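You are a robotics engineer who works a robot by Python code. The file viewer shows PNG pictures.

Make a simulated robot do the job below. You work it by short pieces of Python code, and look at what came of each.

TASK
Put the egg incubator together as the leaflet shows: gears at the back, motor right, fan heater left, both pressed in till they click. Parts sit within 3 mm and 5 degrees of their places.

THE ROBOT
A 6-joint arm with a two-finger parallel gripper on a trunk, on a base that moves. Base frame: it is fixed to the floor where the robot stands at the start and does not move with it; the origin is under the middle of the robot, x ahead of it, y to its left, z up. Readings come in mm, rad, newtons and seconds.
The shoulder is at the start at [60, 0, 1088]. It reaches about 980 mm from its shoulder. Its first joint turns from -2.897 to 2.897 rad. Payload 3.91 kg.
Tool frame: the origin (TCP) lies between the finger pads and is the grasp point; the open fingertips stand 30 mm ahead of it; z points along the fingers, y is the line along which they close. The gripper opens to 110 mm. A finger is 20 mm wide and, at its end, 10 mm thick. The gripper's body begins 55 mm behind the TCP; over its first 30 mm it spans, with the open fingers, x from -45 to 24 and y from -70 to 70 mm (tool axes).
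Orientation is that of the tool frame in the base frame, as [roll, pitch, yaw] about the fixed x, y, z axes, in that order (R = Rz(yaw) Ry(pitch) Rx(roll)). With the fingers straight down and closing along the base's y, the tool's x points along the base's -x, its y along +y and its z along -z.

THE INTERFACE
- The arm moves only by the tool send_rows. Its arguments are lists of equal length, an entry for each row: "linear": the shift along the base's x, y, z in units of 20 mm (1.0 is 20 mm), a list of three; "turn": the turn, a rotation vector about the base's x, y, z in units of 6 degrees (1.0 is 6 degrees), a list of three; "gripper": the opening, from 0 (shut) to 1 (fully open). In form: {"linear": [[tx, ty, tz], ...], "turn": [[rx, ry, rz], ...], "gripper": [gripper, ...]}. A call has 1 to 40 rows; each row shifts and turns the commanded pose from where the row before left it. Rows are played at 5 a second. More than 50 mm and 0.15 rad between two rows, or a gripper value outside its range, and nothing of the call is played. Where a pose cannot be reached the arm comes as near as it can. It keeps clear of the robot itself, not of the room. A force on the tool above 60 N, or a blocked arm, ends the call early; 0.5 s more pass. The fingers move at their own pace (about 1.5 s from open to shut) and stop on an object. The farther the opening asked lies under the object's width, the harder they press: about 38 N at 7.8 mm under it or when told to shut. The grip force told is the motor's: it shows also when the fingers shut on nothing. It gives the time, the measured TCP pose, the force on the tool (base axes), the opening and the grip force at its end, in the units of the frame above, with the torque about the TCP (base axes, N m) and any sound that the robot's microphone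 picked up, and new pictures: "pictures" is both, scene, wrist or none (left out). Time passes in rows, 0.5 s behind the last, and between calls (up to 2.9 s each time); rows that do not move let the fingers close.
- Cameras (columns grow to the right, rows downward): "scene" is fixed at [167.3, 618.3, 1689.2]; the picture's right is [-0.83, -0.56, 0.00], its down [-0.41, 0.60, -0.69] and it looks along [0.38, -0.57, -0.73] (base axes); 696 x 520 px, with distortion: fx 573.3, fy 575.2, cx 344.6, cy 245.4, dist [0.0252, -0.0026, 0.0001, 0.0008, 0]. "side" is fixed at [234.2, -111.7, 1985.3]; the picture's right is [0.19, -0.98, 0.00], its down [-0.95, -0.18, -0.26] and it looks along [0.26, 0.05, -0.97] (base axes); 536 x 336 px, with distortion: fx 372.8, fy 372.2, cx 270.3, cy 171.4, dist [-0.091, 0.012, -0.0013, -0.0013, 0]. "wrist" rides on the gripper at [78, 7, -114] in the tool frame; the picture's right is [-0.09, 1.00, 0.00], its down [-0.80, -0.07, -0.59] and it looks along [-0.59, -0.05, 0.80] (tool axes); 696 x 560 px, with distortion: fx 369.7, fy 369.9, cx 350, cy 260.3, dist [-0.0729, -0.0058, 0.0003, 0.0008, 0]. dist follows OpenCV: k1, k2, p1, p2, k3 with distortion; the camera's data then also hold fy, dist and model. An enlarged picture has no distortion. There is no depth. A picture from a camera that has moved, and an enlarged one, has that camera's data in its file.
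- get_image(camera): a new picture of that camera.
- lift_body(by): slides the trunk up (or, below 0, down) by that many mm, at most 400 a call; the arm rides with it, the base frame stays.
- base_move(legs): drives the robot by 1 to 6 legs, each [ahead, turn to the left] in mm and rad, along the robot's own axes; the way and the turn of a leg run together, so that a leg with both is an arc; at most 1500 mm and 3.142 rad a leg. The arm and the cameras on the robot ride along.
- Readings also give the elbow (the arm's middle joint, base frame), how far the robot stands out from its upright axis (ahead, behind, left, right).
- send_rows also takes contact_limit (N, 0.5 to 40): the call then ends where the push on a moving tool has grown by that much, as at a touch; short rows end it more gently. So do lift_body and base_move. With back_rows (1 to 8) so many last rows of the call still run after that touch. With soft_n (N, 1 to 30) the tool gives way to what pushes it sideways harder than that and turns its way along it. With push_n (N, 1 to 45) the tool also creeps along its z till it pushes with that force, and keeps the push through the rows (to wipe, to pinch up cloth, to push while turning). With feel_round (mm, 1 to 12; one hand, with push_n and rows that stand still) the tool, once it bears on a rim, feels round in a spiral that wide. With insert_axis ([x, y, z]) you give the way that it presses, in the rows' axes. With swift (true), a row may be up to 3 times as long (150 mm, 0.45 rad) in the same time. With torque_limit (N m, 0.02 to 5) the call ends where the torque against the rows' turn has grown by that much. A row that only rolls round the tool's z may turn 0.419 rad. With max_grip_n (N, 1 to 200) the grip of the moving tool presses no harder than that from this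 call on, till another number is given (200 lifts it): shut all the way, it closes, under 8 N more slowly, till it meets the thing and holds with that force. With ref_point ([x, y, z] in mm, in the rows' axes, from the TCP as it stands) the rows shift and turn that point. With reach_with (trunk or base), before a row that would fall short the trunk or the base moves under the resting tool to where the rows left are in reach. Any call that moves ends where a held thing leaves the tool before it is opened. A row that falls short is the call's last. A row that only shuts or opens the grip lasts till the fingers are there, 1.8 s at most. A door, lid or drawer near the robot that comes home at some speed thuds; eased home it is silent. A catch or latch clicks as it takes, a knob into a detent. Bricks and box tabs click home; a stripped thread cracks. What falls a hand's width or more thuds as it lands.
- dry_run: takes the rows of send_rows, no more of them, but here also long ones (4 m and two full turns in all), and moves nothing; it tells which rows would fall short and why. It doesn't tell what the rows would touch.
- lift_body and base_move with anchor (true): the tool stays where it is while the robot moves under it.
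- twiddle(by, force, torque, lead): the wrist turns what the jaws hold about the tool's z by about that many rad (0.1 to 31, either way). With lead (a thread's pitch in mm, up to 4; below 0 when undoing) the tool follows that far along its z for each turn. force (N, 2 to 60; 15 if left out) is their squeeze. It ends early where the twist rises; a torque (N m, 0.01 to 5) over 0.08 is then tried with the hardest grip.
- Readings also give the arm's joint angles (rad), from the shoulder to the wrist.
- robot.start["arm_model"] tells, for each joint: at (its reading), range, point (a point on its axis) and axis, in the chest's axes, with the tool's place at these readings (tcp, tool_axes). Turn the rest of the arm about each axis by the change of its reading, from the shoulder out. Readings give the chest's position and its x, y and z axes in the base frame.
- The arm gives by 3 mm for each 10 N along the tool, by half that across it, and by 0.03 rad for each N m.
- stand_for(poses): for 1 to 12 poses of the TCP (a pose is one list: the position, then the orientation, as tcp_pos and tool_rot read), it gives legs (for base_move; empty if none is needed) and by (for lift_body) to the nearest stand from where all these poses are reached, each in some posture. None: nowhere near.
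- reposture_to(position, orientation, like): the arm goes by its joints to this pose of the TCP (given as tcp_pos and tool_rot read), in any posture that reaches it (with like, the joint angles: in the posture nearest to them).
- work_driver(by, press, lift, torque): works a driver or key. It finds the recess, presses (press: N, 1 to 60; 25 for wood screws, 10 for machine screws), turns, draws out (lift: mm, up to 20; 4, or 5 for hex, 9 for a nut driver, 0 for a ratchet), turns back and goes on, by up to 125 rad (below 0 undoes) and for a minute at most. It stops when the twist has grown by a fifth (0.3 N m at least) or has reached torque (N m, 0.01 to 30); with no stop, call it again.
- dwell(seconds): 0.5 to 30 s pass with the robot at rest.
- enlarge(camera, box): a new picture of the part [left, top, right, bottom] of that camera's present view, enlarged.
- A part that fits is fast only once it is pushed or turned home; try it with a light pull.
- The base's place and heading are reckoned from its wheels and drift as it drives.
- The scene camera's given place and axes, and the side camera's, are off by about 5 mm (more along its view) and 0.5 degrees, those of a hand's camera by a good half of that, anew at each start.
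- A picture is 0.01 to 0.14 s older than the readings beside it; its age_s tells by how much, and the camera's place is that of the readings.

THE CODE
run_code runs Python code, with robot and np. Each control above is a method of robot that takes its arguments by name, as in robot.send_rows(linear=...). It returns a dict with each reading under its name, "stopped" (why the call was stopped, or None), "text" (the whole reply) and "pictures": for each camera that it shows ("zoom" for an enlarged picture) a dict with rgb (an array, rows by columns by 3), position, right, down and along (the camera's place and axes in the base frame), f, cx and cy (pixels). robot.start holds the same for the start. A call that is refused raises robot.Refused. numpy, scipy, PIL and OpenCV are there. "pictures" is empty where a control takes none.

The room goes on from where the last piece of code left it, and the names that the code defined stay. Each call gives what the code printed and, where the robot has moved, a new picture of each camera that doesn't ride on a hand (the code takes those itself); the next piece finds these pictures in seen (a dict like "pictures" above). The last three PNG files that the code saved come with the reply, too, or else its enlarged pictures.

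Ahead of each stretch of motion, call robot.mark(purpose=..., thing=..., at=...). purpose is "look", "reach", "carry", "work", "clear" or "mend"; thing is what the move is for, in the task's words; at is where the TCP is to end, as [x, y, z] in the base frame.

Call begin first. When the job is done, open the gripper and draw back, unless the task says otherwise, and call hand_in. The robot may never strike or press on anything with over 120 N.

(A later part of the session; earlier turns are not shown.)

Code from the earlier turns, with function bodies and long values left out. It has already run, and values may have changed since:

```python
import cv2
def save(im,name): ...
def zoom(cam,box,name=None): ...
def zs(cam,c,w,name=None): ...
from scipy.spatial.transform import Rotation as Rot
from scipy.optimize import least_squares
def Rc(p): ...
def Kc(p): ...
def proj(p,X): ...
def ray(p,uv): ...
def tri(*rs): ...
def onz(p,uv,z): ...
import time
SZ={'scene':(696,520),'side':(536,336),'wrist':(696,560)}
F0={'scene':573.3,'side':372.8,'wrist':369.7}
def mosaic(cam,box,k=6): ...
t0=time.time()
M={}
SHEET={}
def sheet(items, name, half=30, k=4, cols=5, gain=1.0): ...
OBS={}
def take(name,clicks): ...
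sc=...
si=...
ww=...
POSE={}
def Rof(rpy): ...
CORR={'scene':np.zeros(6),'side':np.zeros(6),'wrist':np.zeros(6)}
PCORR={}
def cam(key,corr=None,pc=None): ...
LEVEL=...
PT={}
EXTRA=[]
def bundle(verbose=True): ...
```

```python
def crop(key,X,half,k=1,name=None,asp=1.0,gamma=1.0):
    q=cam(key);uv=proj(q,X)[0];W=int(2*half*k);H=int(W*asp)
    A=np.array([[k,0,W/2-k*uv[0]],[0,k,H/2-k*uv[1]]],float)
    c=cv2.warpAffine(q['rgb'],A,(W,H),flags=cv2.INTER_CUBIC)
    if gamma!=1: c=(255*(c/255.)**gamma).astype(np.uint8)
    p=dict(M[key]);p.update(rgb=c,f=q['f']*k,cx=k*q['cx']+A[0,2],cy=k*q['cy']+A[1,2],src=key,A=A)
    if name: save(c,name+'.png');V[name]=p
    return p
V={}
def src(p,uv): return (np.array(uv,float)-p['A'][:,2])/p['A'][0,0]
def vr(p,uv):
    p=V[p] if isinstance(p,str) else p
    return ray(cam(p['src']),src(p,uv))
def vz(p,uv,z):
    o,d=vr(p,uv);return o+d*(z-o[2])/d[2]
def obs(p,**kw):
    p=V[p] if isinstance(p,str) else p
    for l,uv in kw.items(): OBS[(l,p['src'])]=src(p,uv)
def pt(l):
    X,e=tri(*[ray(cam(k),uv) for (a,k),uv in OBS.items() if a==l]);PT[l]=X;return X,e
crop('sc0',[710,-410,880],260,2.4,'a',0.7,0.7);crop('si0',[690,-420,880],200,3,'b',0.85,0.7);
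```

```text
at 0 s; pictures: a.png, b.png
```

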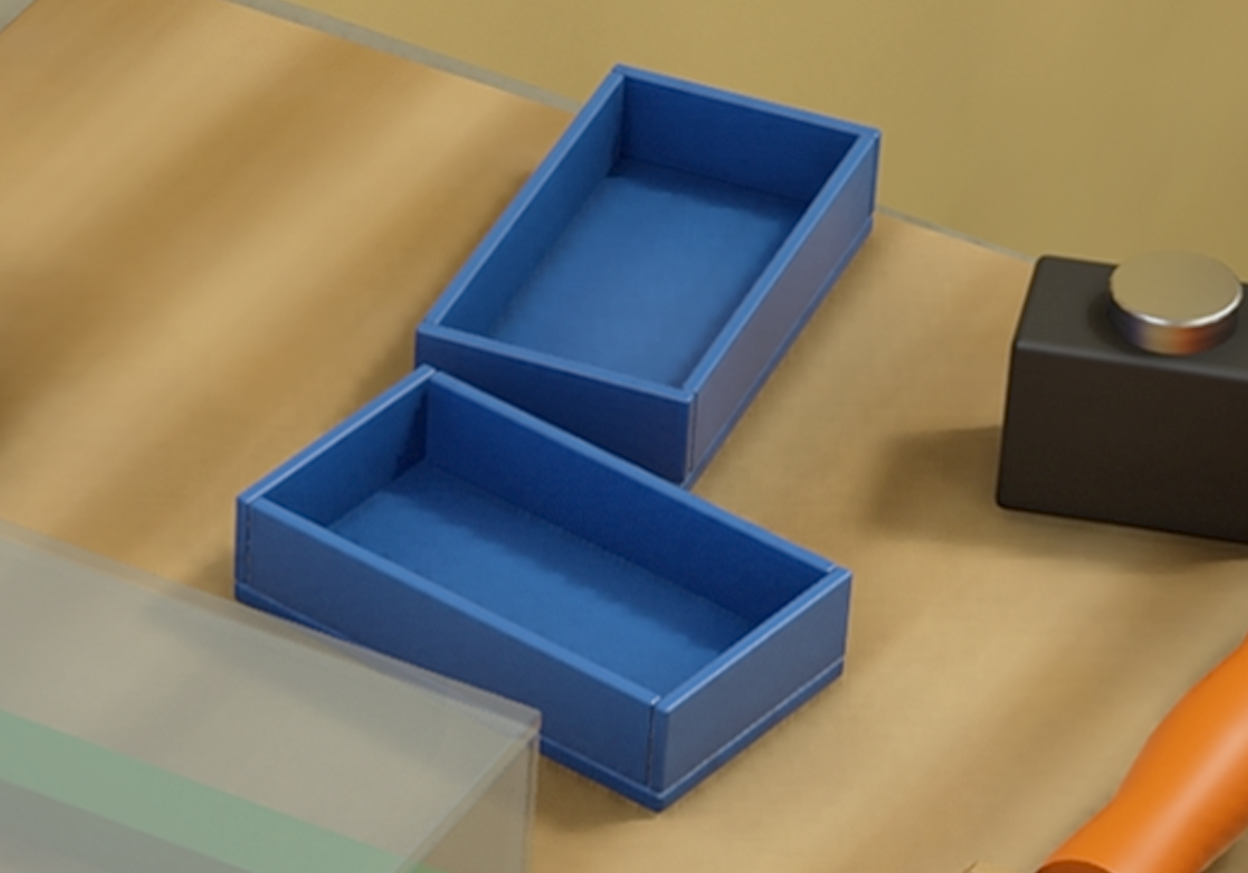

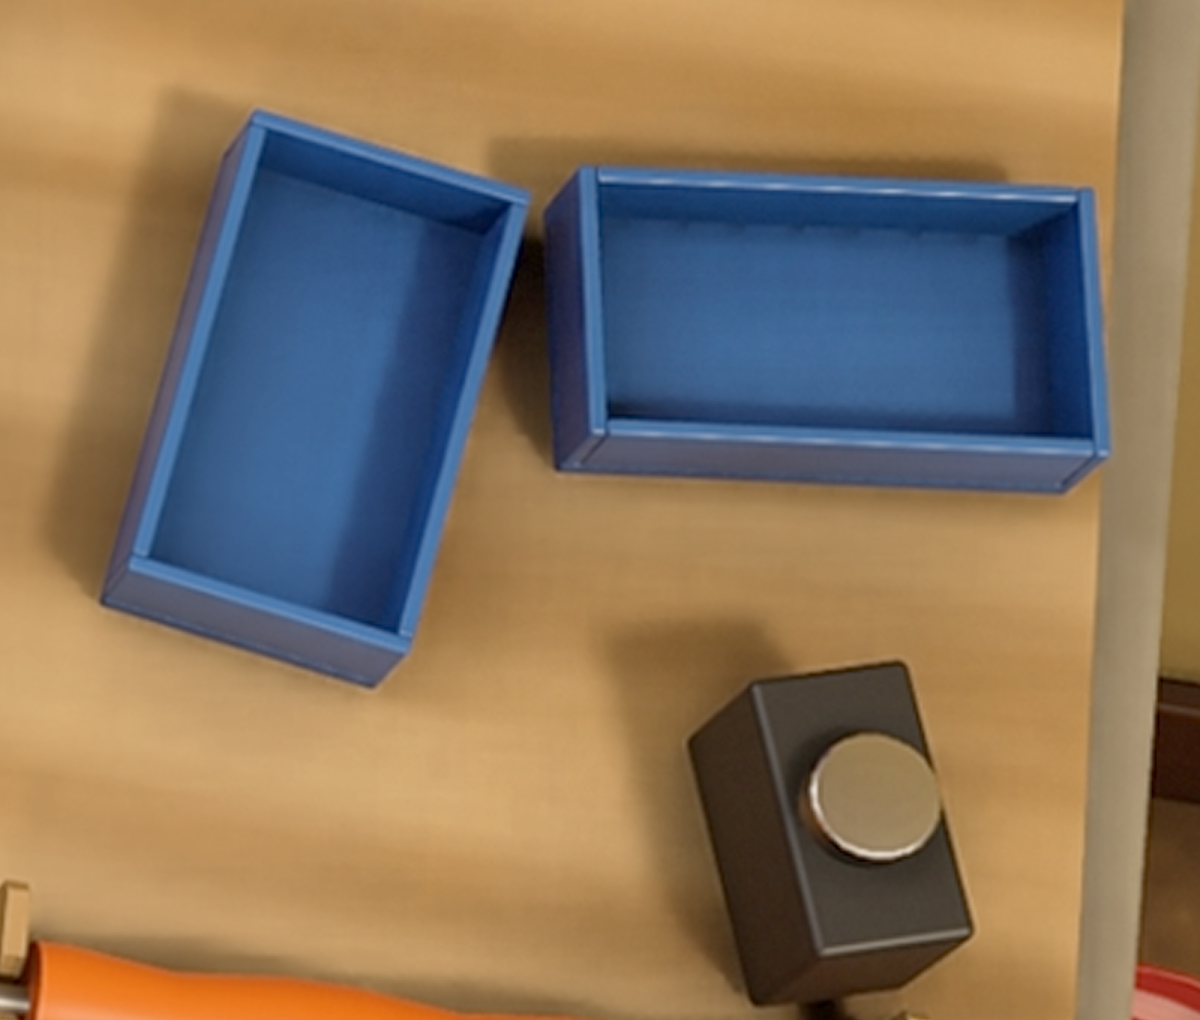

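```python
obs('a',A1=(237,498),A2=(427,364),A3=(852,573),A4=(666,710),B1=(416,329),B2=(617,63),B3=(881,131),B4=(689,403),A4b=(659,811))
obs('b',A1=(255,109),A2=(530,193),A3=(409,652),A4=(129,567),B1=(580,166),B2=(1094,188),B3=(1110,458),B4=(591,433),A4b=(99,603),m1=(753,683),m2=(904,659),m3=(974,934),m4=(820,955),m4b=(752,1008))
crop('sc0',[637,-463,890],110,4,'a',0.9,0.6);crop('sc0',[832,-352,890],110,4,'b',0.9,0.6);crop('si0',[832,-352,890],90,4,'c',0.9,0.6);
def rect(ls):
    P=np.array([pt(l)[0] for l in ls]);c=P.mean(0)
    e1=(P[1]-P[0]+P[2]-P[3])/2;e2=(P[3]-P[0]+P[2]-P[1])/2
    print(ls,'c',c,'len',np.linalg.norm(e1).round(2),np.linalg.norm(e2).round(2),'ang',np.degrees(np.arctan2(e1[1],e1[0])).round(2),np.degrees(np.arctan2(e2[1],e2[0])).round(2),'z',P[:,2])
    return c
rect(['A1','A2','A3','A4']);rect(['B1','B2','B3','B4']);print(pt('A4b'))
rect(['f1','f3','f4','f2']);rect(['f5','f7','f8','f6']);rect(['gFL','gFR','gNR','gNL']);
```

```text
['A1', 'A2', 'A3', 'A4'] c [ 702.34 -369.68  887.45] len 49.42 88.76 ang -97.81 172.6 z [887.19 887.97 887.05 887.59]
['B1', 'B2', 'B3', 'B4'] c [ 731.51 -455.71  887.45] len 89.38 49.55 ang -81.99 -171.85 z [887.62 887.6  887.32 887.25]
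(array([ 661.45, -339.19,  867.74]), [0.09, 0.09])
['f1', 'f3', 'f4', 'f2'] c [526.67 298.67 875.82] len 96.74 56.73 ang -89.42 -179.37 z [876.07 875.92 875.75 875.54]
['f5', 'f7', 'f8', 'f6'] c [527.88 174.55 875.77] len 96.66 56.83 ang -89.41 -179.33 z [875.69 875.95 875.77 875.66]
['gFL', 'gFR', 'gNR', 'gNL'] c [ 518.78 -120.37  870.28] len 289.76 199.36 ang -88.49 -178.37 z [870.36 870.41 870.   870.36]
at 0 s; pictures: a.png, b.png, c.png
```

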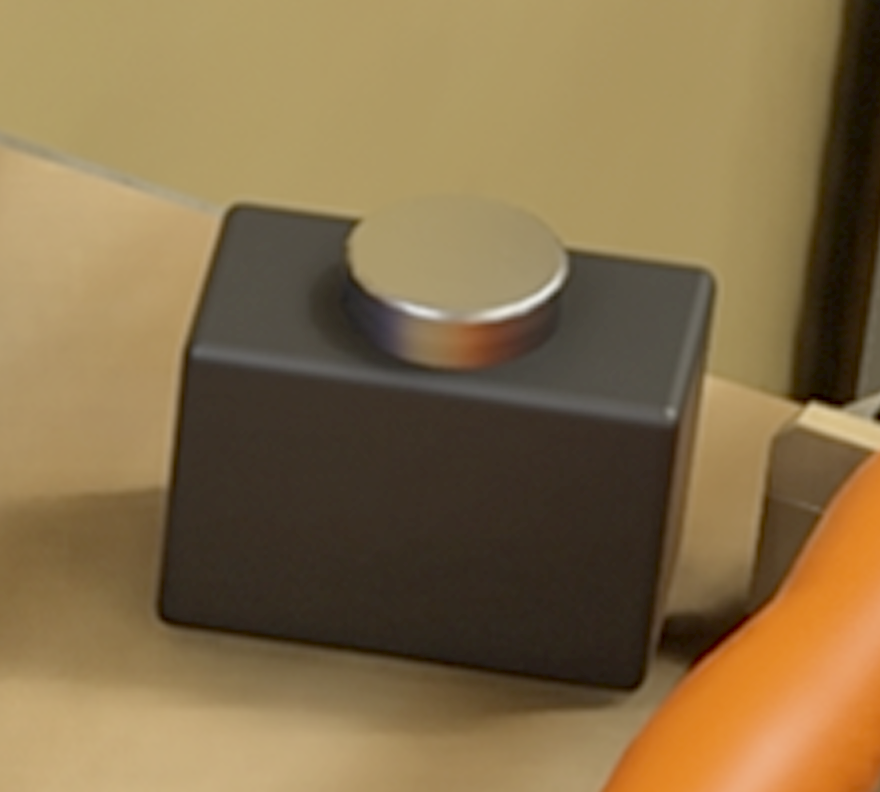

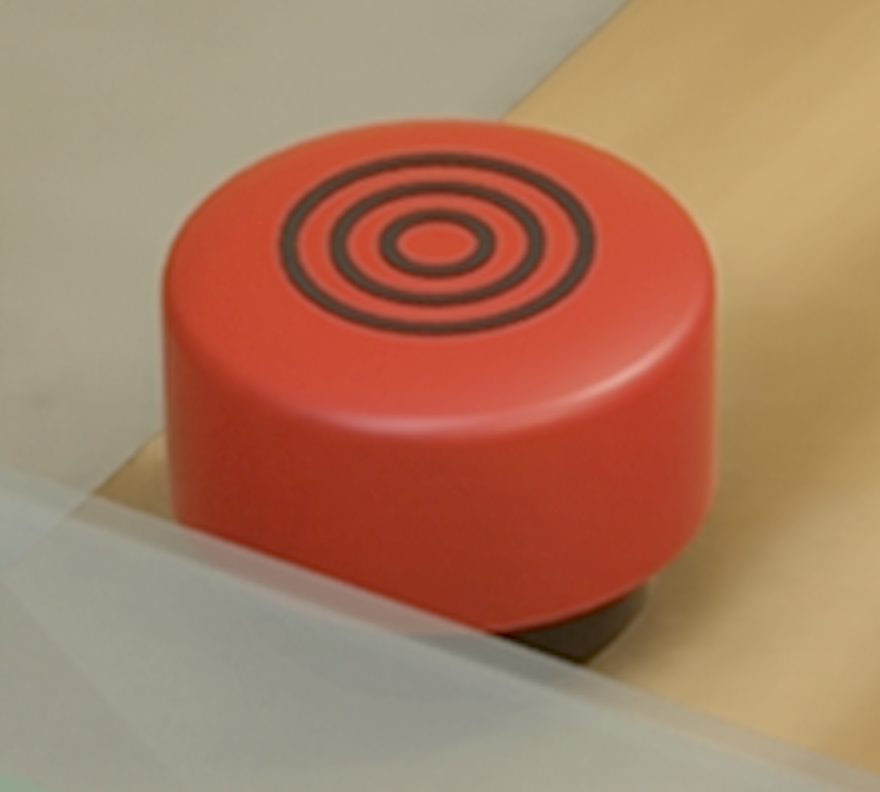

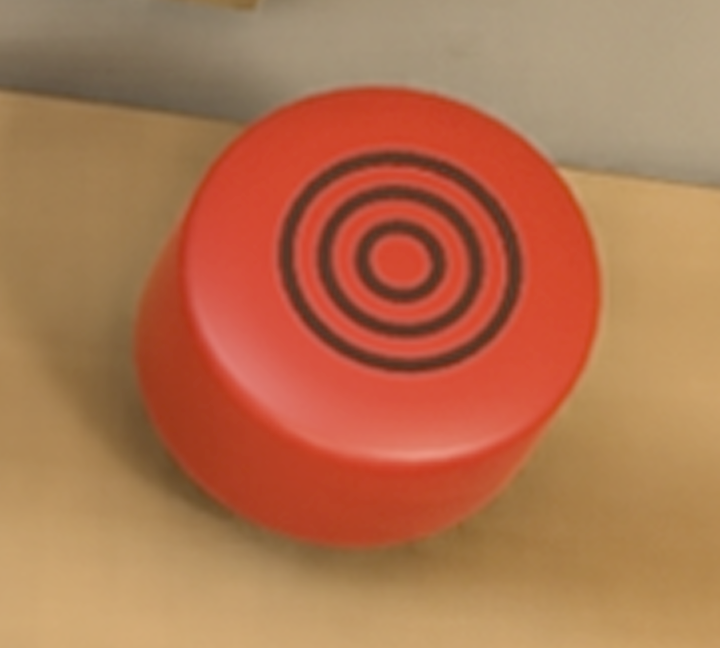

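```python
obs('a',m1=(187,351),m2=(229,200),m3=(719,269),m4=(673,417),m4b=(640,693))
rect(['m1','m2','m3','m4']);print(pt('m4b'))
print('heater dia',np.linalg.norm(vz('b',(163,290),900)-vz('b',(717,290),900)))
crop('sc0',[470,-5,885],170,3.6,'a',0.8,0.8);crop('si0',[470,-5,885],120,4.5,'b',1,0.8);crop('sc0',[520,-130,885],400,1.6,'c',0.85,0.8);
```

```text
['m1', 'm2', 'm3', 'm4'] c [ 637.11 -463.16  900.24] len 26.03 48.81 ang -71.41 -161.3 z [899.62 900.44 900.63 900.26]
(array([ 609.47, -458.4 ,  867.66]), [0.09, 0.09])
heater dia 55.84163418878131
at 0 s; pictures: a.png, b.png, c.png
```

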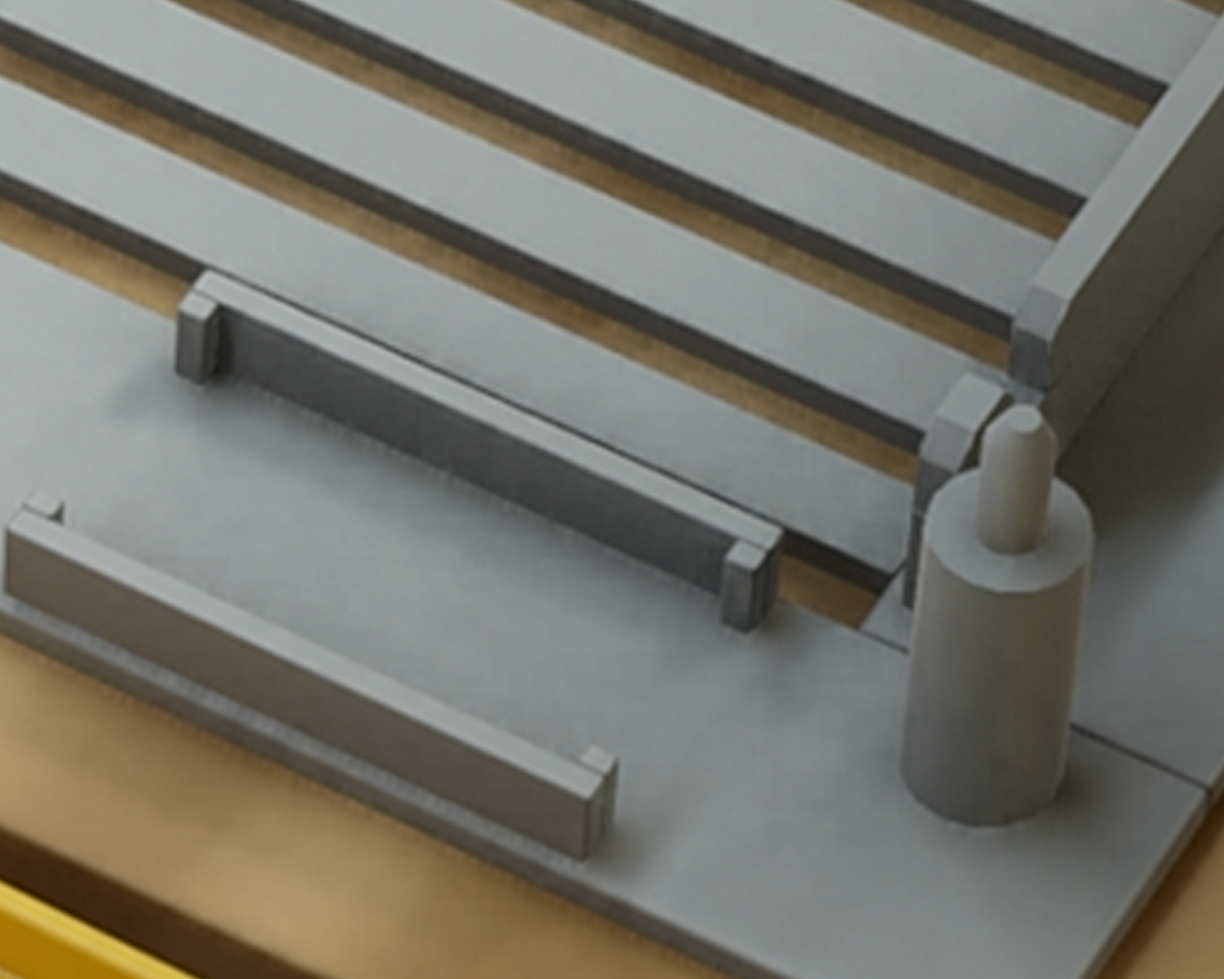

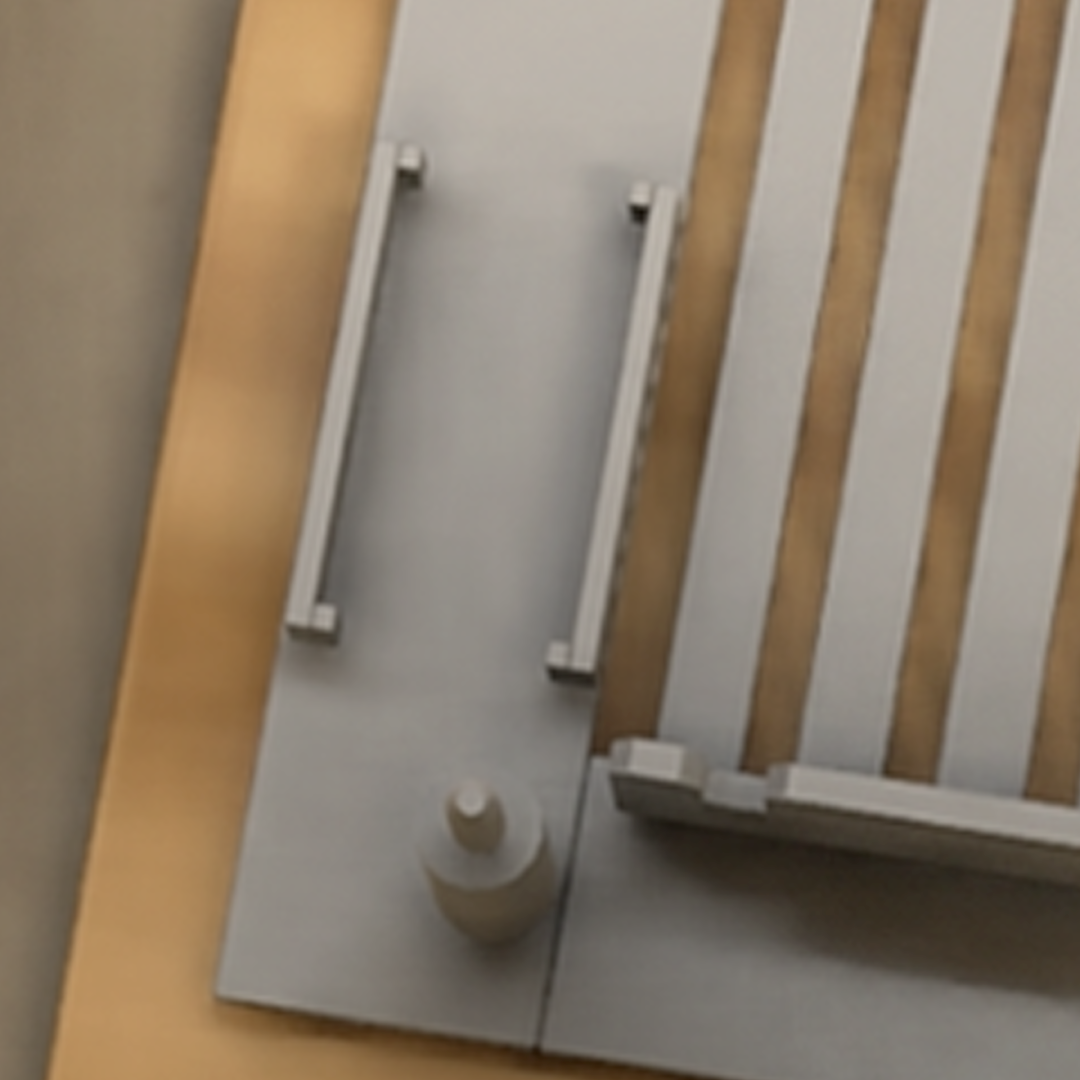

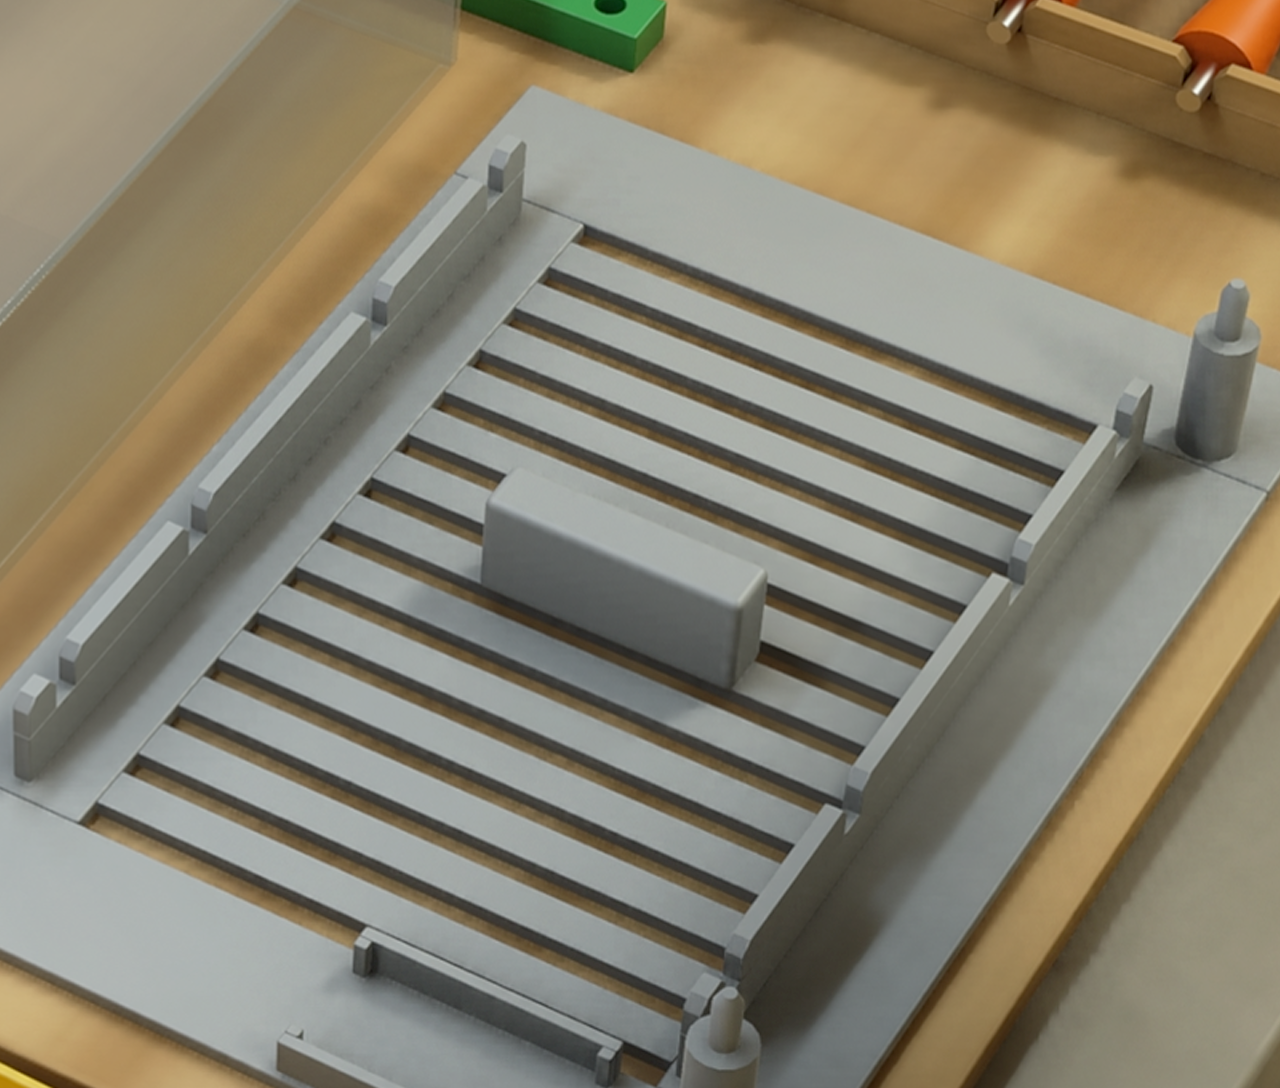

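```python
obs('a',k1=(6,528),k2=(205,268),k3=(784,532),k4=(587,798),postL=(1009,528))
obs('b',k1=(375,140),k2=(679,188),k3=(596,669),k4=(286,621),postL=(481,828))
def Rz(a): return Rot.from_euler('z',a,degrees=True).as_matrix()
G0=(np.array([518.78,-120.37,870.3]),181.55)
def loc(F,X): return (np.array(X)-F[0])@Rz(F[1])
def wor(F,x): return np.array(x,float)@Rz(F[1]).T+F[0]
c=rect(['k1','k2','k3','k4']);print('socket',loc(G0,c))
for l in ['k1','k2','k3','k4','postL','pinL','pinR']: print(l,loc(G0,pt(l)[0]))
def ortho(key,F,z,xr,yr,k=4,name=None,gamma=0.8,grid=10):
    q=cam(key);xs=np.arange(xr[1],xr[0],-1/k);ys=np.arange(yr[1],yr[0],-1/k)
    X,Y=np.meshgrid(xs,ys,indexing='ij');P=wor(F,np.c_[X.ravel(),Y.ravel(),np.full(X.size,z)])
    uv=proj(q,P).reshape(*X.shape,2).astype(np.float32)
    c=cv2.remap(q['rgb'],uv[...,0],uv[...,1],cv2.INTER_CUBIC);c=(255*(c/255.)**gamma).astype(np.uint8)
    for x in range(int(np.ceil(xr[0]/grid))*grid,int(xr[1]),grid):
        v=int(round((xr[1]-x)*k));cv2.line(c,(0,v),(8,v),(255,255,255),1);cv2.putText(c,str(x),(10,v+4),0,0.35,(255,255,255),1)
    for y in range(int(np.ceil(yr[0]/grid))*grid,int(yr[1]),grid):
        u=int(round((yr[1]-y)*k));cv2.line(c,(u,0),(u,8),(255,255,255),1);cv2.putText(c,str(y),(u-10,20),0,0.35,(255,255,255),1)
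    if name: save(c,name+'.png')
    return c
Vc=V['c']
crop('si0',[520,-120,885],280,2.3,'a',0.8,0.8);
```

```text
['k1', 'k2', 'k3', 'k4'] c [485.51   4.9  879.48] len 35.11 56.65 ang -88.21 -178.21 z [879.68 879.6  879.02 879.62]
socket [  29.87 -126.12    9.18]
k1 [   1.63 -143.73    9.38]
k2 [   1.45 -108.75    9.3 ]
k3 [  58.14 -108.39    8.72]
k4 [  58.25 -143.62    9.32]
postL [  81.89 -115.9    31.28]
pinL [  81.87 -116.08   45.45]
pinR [ 81.9  116.14  45.42]
at 0 s; pictures: a.png
```

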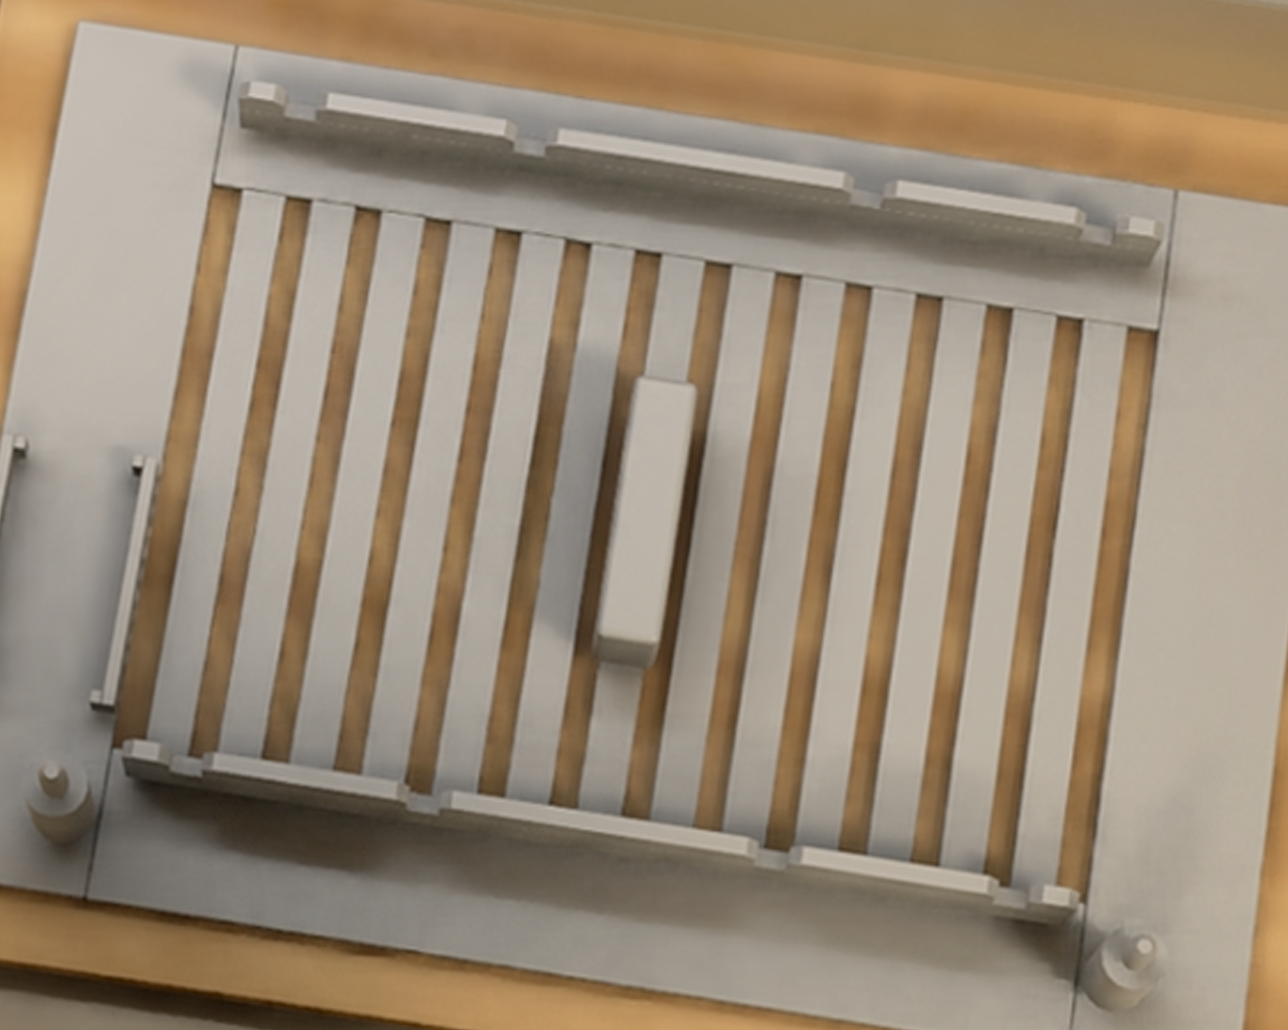

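```python
obs(Vc,h1=(484,502),h2=(517,465),h3=(770,571),h4=(739,611),r1=(195,485),r4=(211,491),r2=(352,312),r3=(367,318),q1=(848,765),q4=(866,773),q2=(991,573),q3=(1009,580))
obs('a',h1=(636,376),h2=(698,383),h3=(659,645),h4=(595,636),r1=(559,129),r4=(557,144),r2=(847,172),r3=(845,189),q1=(452,791),q4=(450,808),q2=(754,839),q3=(752,856))
for g in 'hrq':
    for i in '1234': X,e=pt(g+i);print(g+i,loc(G0,X),e)
for uv in [(300,111),(530,146),(866,198),(1097,233),(186,765),(424,802),(773,858),(1011,897)]: print(loc(G0,vz('a',uv,870.3+11)))
# notch floor height from scene view, on the near face of the far rail
def onplane(r,P0,n):
    o,d=r;return o+d*((P0-o)@n)/(d@n)
for uv in [(187,560),(207,533),(211,491),(31,738),(31,780)]:
    print(uv,loc(G0,onplane(vr(Vc,uv),wor(G0,[-82,0,0]),Rz(G0[1])[:,0])))
crop('sc0',[530,100,900],400,1.6,'a',0.7,0.9);crop('sc0',[520,380,900],420,1.5,'b',0.8,0.9);crop('si0',[527,236,890],380,1.8,'c',0.8,0.9);
```

```text
h1 [-29.42  -6.87  25.86] [0.23, 0.23]
h2 [-29.63   6.87  25.5 ] [0.24, 0.24]
h3 [29.66  6.98 25.02] [0.06, 0.06]
h4 [29.84 -7.02 25.36] [0.08, 0.08]
r1 [-83.97 -32.2   23.76] [0.42, 0.42]
r2 [-84.01  32.6   22.85] [0.12, 0.12]
r3 [-80.18  32.68  22.78] [0.02, 0.02]
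r4 [-80.27 -32.09  23.87] [0.31, 0.31]
q1 [ 67.73 -32.35  23.42] [0.48, 0.48]
q2 [67.65 33.38 21.85] [0.2, 0.2]
q3 [71.53 33.5  21.83] [0.06, 0.06]
q4 [ 71.53 -32.18  23.15] [0.36, 0.36]
[-82.68 -90.59  11.  ]
[-82.77 -38.14  11.  ]
[-82.71  38.15  11.  ]
[-82.84  90.33  11.  ]
[ 69.38 -90.59  11.  ]
[ 69.16 -38.1   11.  ]
[69.22 38.56 11.  ]
[69.43 90.59 11.  ]
(187, 560) [-82.   -39.08   8.83]
(207, 533) [-82.   -30.95   9.99]
(211, 491) [-82.   -29.65  21.19]
(31, 738) [ -82.   -100.5     9.52]
(31, 780) [ -82.   -100.7    -2.81]
at 0 s; pictures: a.png, b.png, c.png
```

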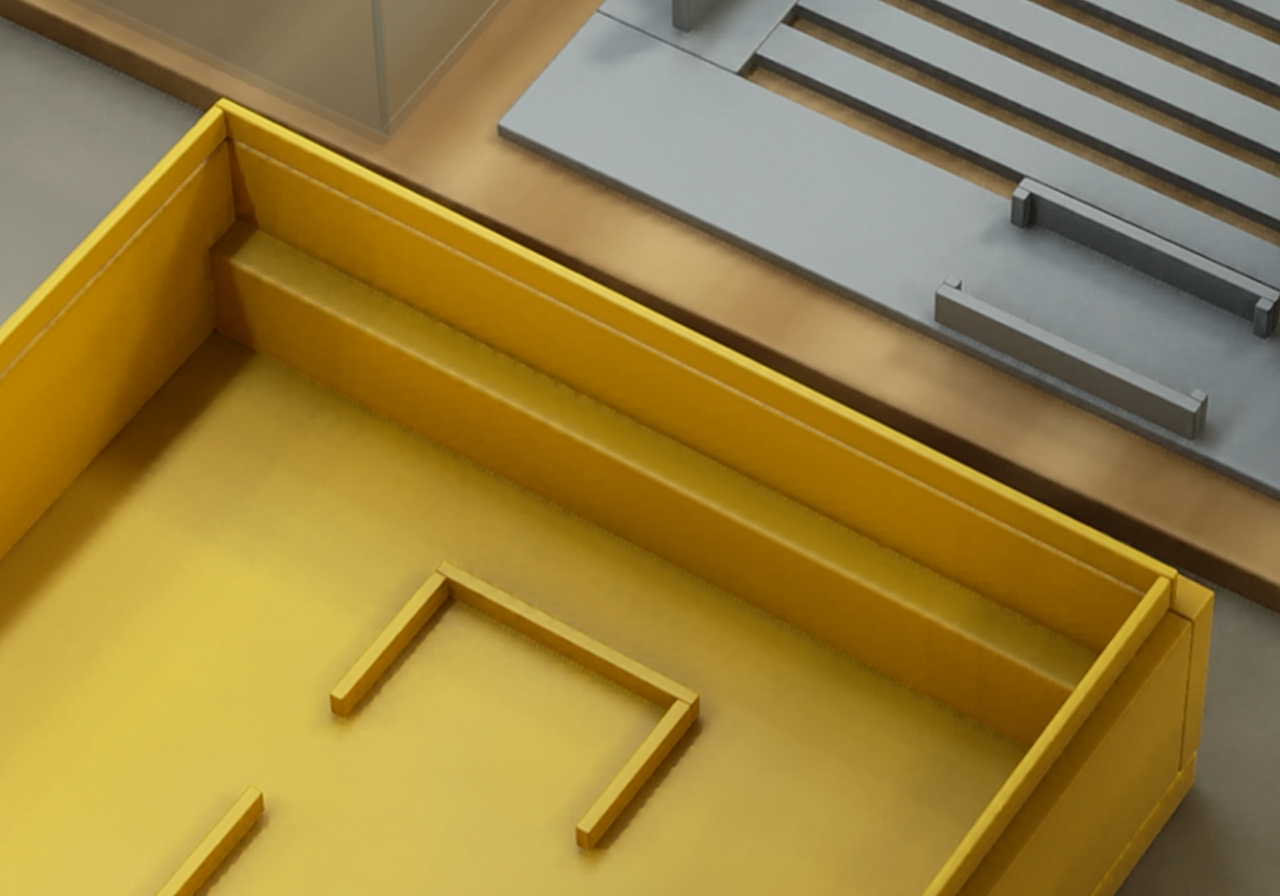

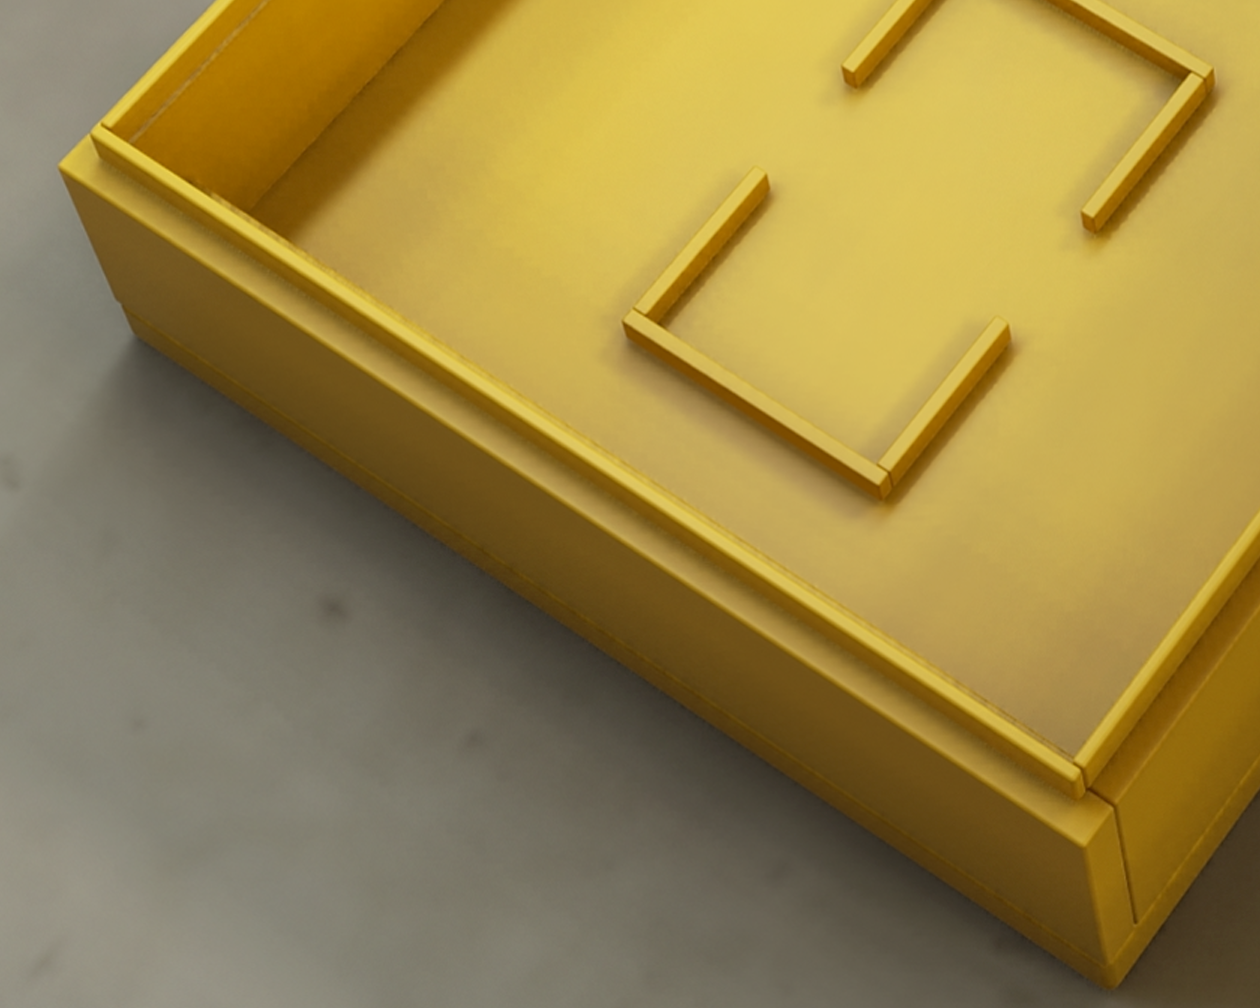

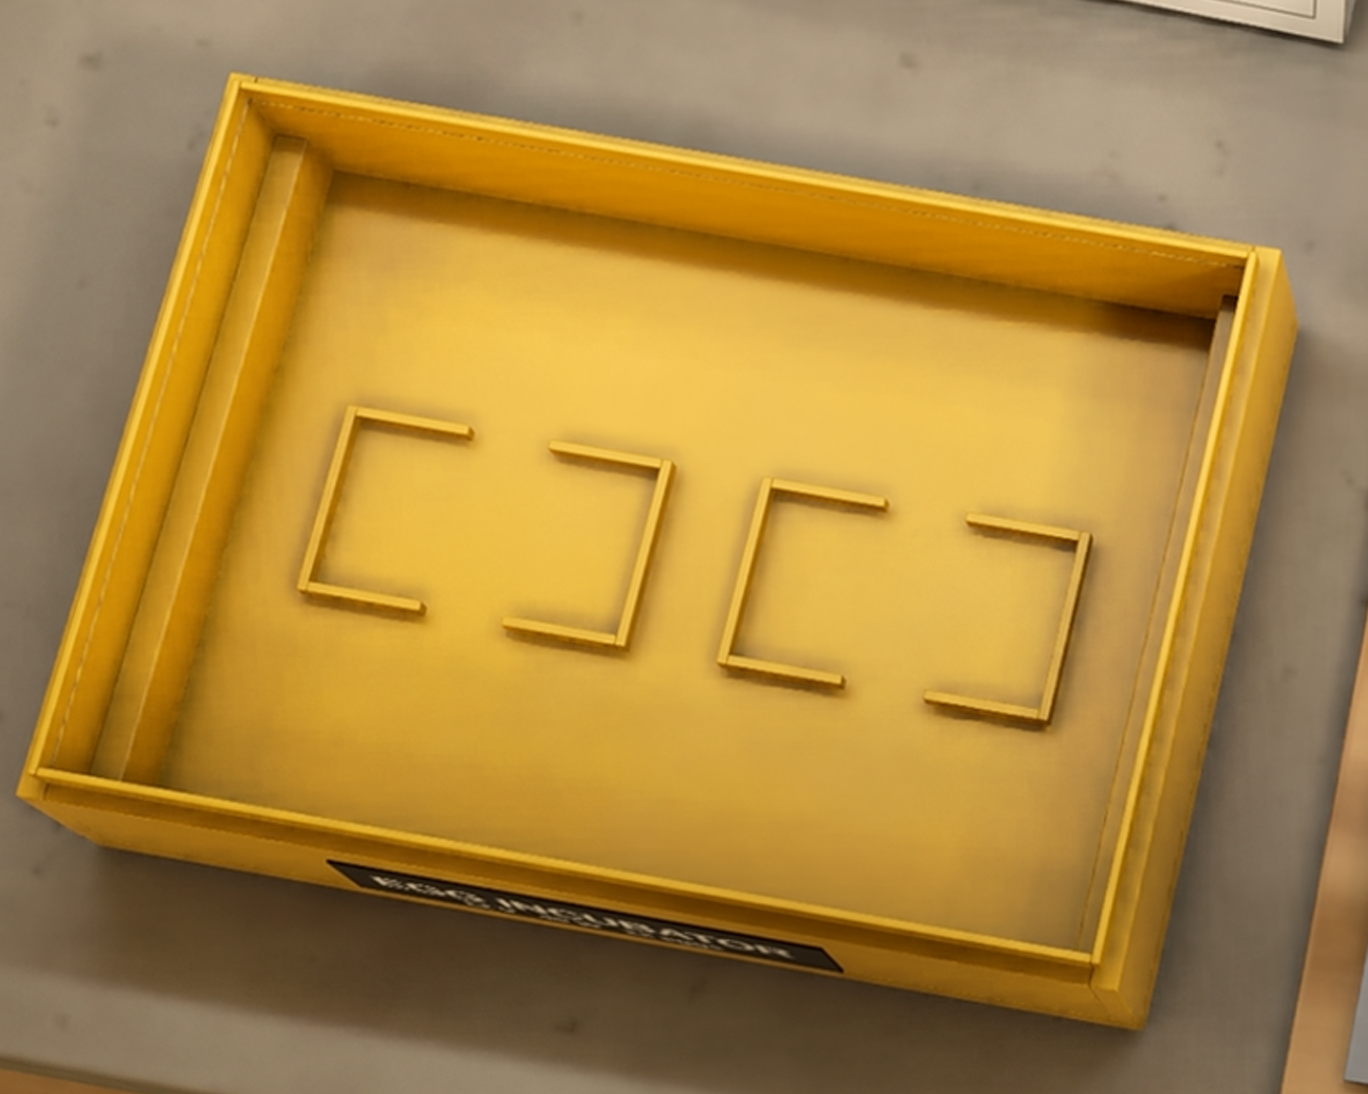

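```python
obs('a',L2=(222,98),L3=(1178,572),O3=(1215,593),ledge=(211,250),floor=(217,333),bot3=(1194,787))
obs('b',L1=(91,131),L4=(1077,775),O1=(59,166),O4=(1087,846),bot4=(1113,991))
obs('c',L1=(236,78),L2=(1256,252),L3=(1101,965),L4=(28,774),O1=(231,72),O3=(1116,991),O4=(16,794),ledge=(1223,295),floor=(1213,319),bot3=(1145,1031))
rect(['L1','L2','L3','L4'])
B0=(np.array([527.28,236.61,0]),0.6)
for l in ['L1','L2','L3','L4','O1','O3','O4','ledge','floor','bot3']: X,e=pt(l);print(l,loc(B0,X),e)
print(loc(B0,onplane(vr('a',(211,250)),wor(B0,[101,0,0]),Rz(.6)[:,0])),loc(B0,onplane(vr('a',(217,333)),wor(B0,[101,0,0]),Rz(.6)[:,0])))
crop('sc0',[750,-120,900],560,1.15,'a',0.85,1.0);crop('si0',[750,-120,900],360,1.8,'b',0.85,1.0);crop('si0',[510,-410,885],230,2.6,'c',1,0.8);
```

```text
['L1', 'L2', 'L3', 'L4'] c [527.44 236.13 923.73] len 297.43 208.01 ang -89.44 -179.31 z [923.56 923.48 922.63 925.23]
L1 [104.47 148.23 923.56] [0.13, 0.13]
L2 [ 103.85 -148.88  923.48] [0.04, 0.04]
L3 [-103.73 -149.51  922.63] [0.11, 0.11]
L4 [-103.96  148.23  925.23] [0.08, 0.08]
O1 [108.89 153.71 915.91] [0.14, 0.14]
O3 [-108.99 -153.8   915.74] [0.1, 0.1]
O4 [-108.8   153.78  916.62] [0.27, 0.27]
ledge [ 100.2  -136.73  893.74] [0.15, 0.15]
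floor [  97.97 -132.19  875.66] [1.03, 1.03]
bot3 [-108.69 -153.81  856.88] [0.1, 0.1]
[ 101.   -137.82  892.07] [ 101.   -136.91  868.22]
at 0 s; pictures: a.png, b.png, c.png
```

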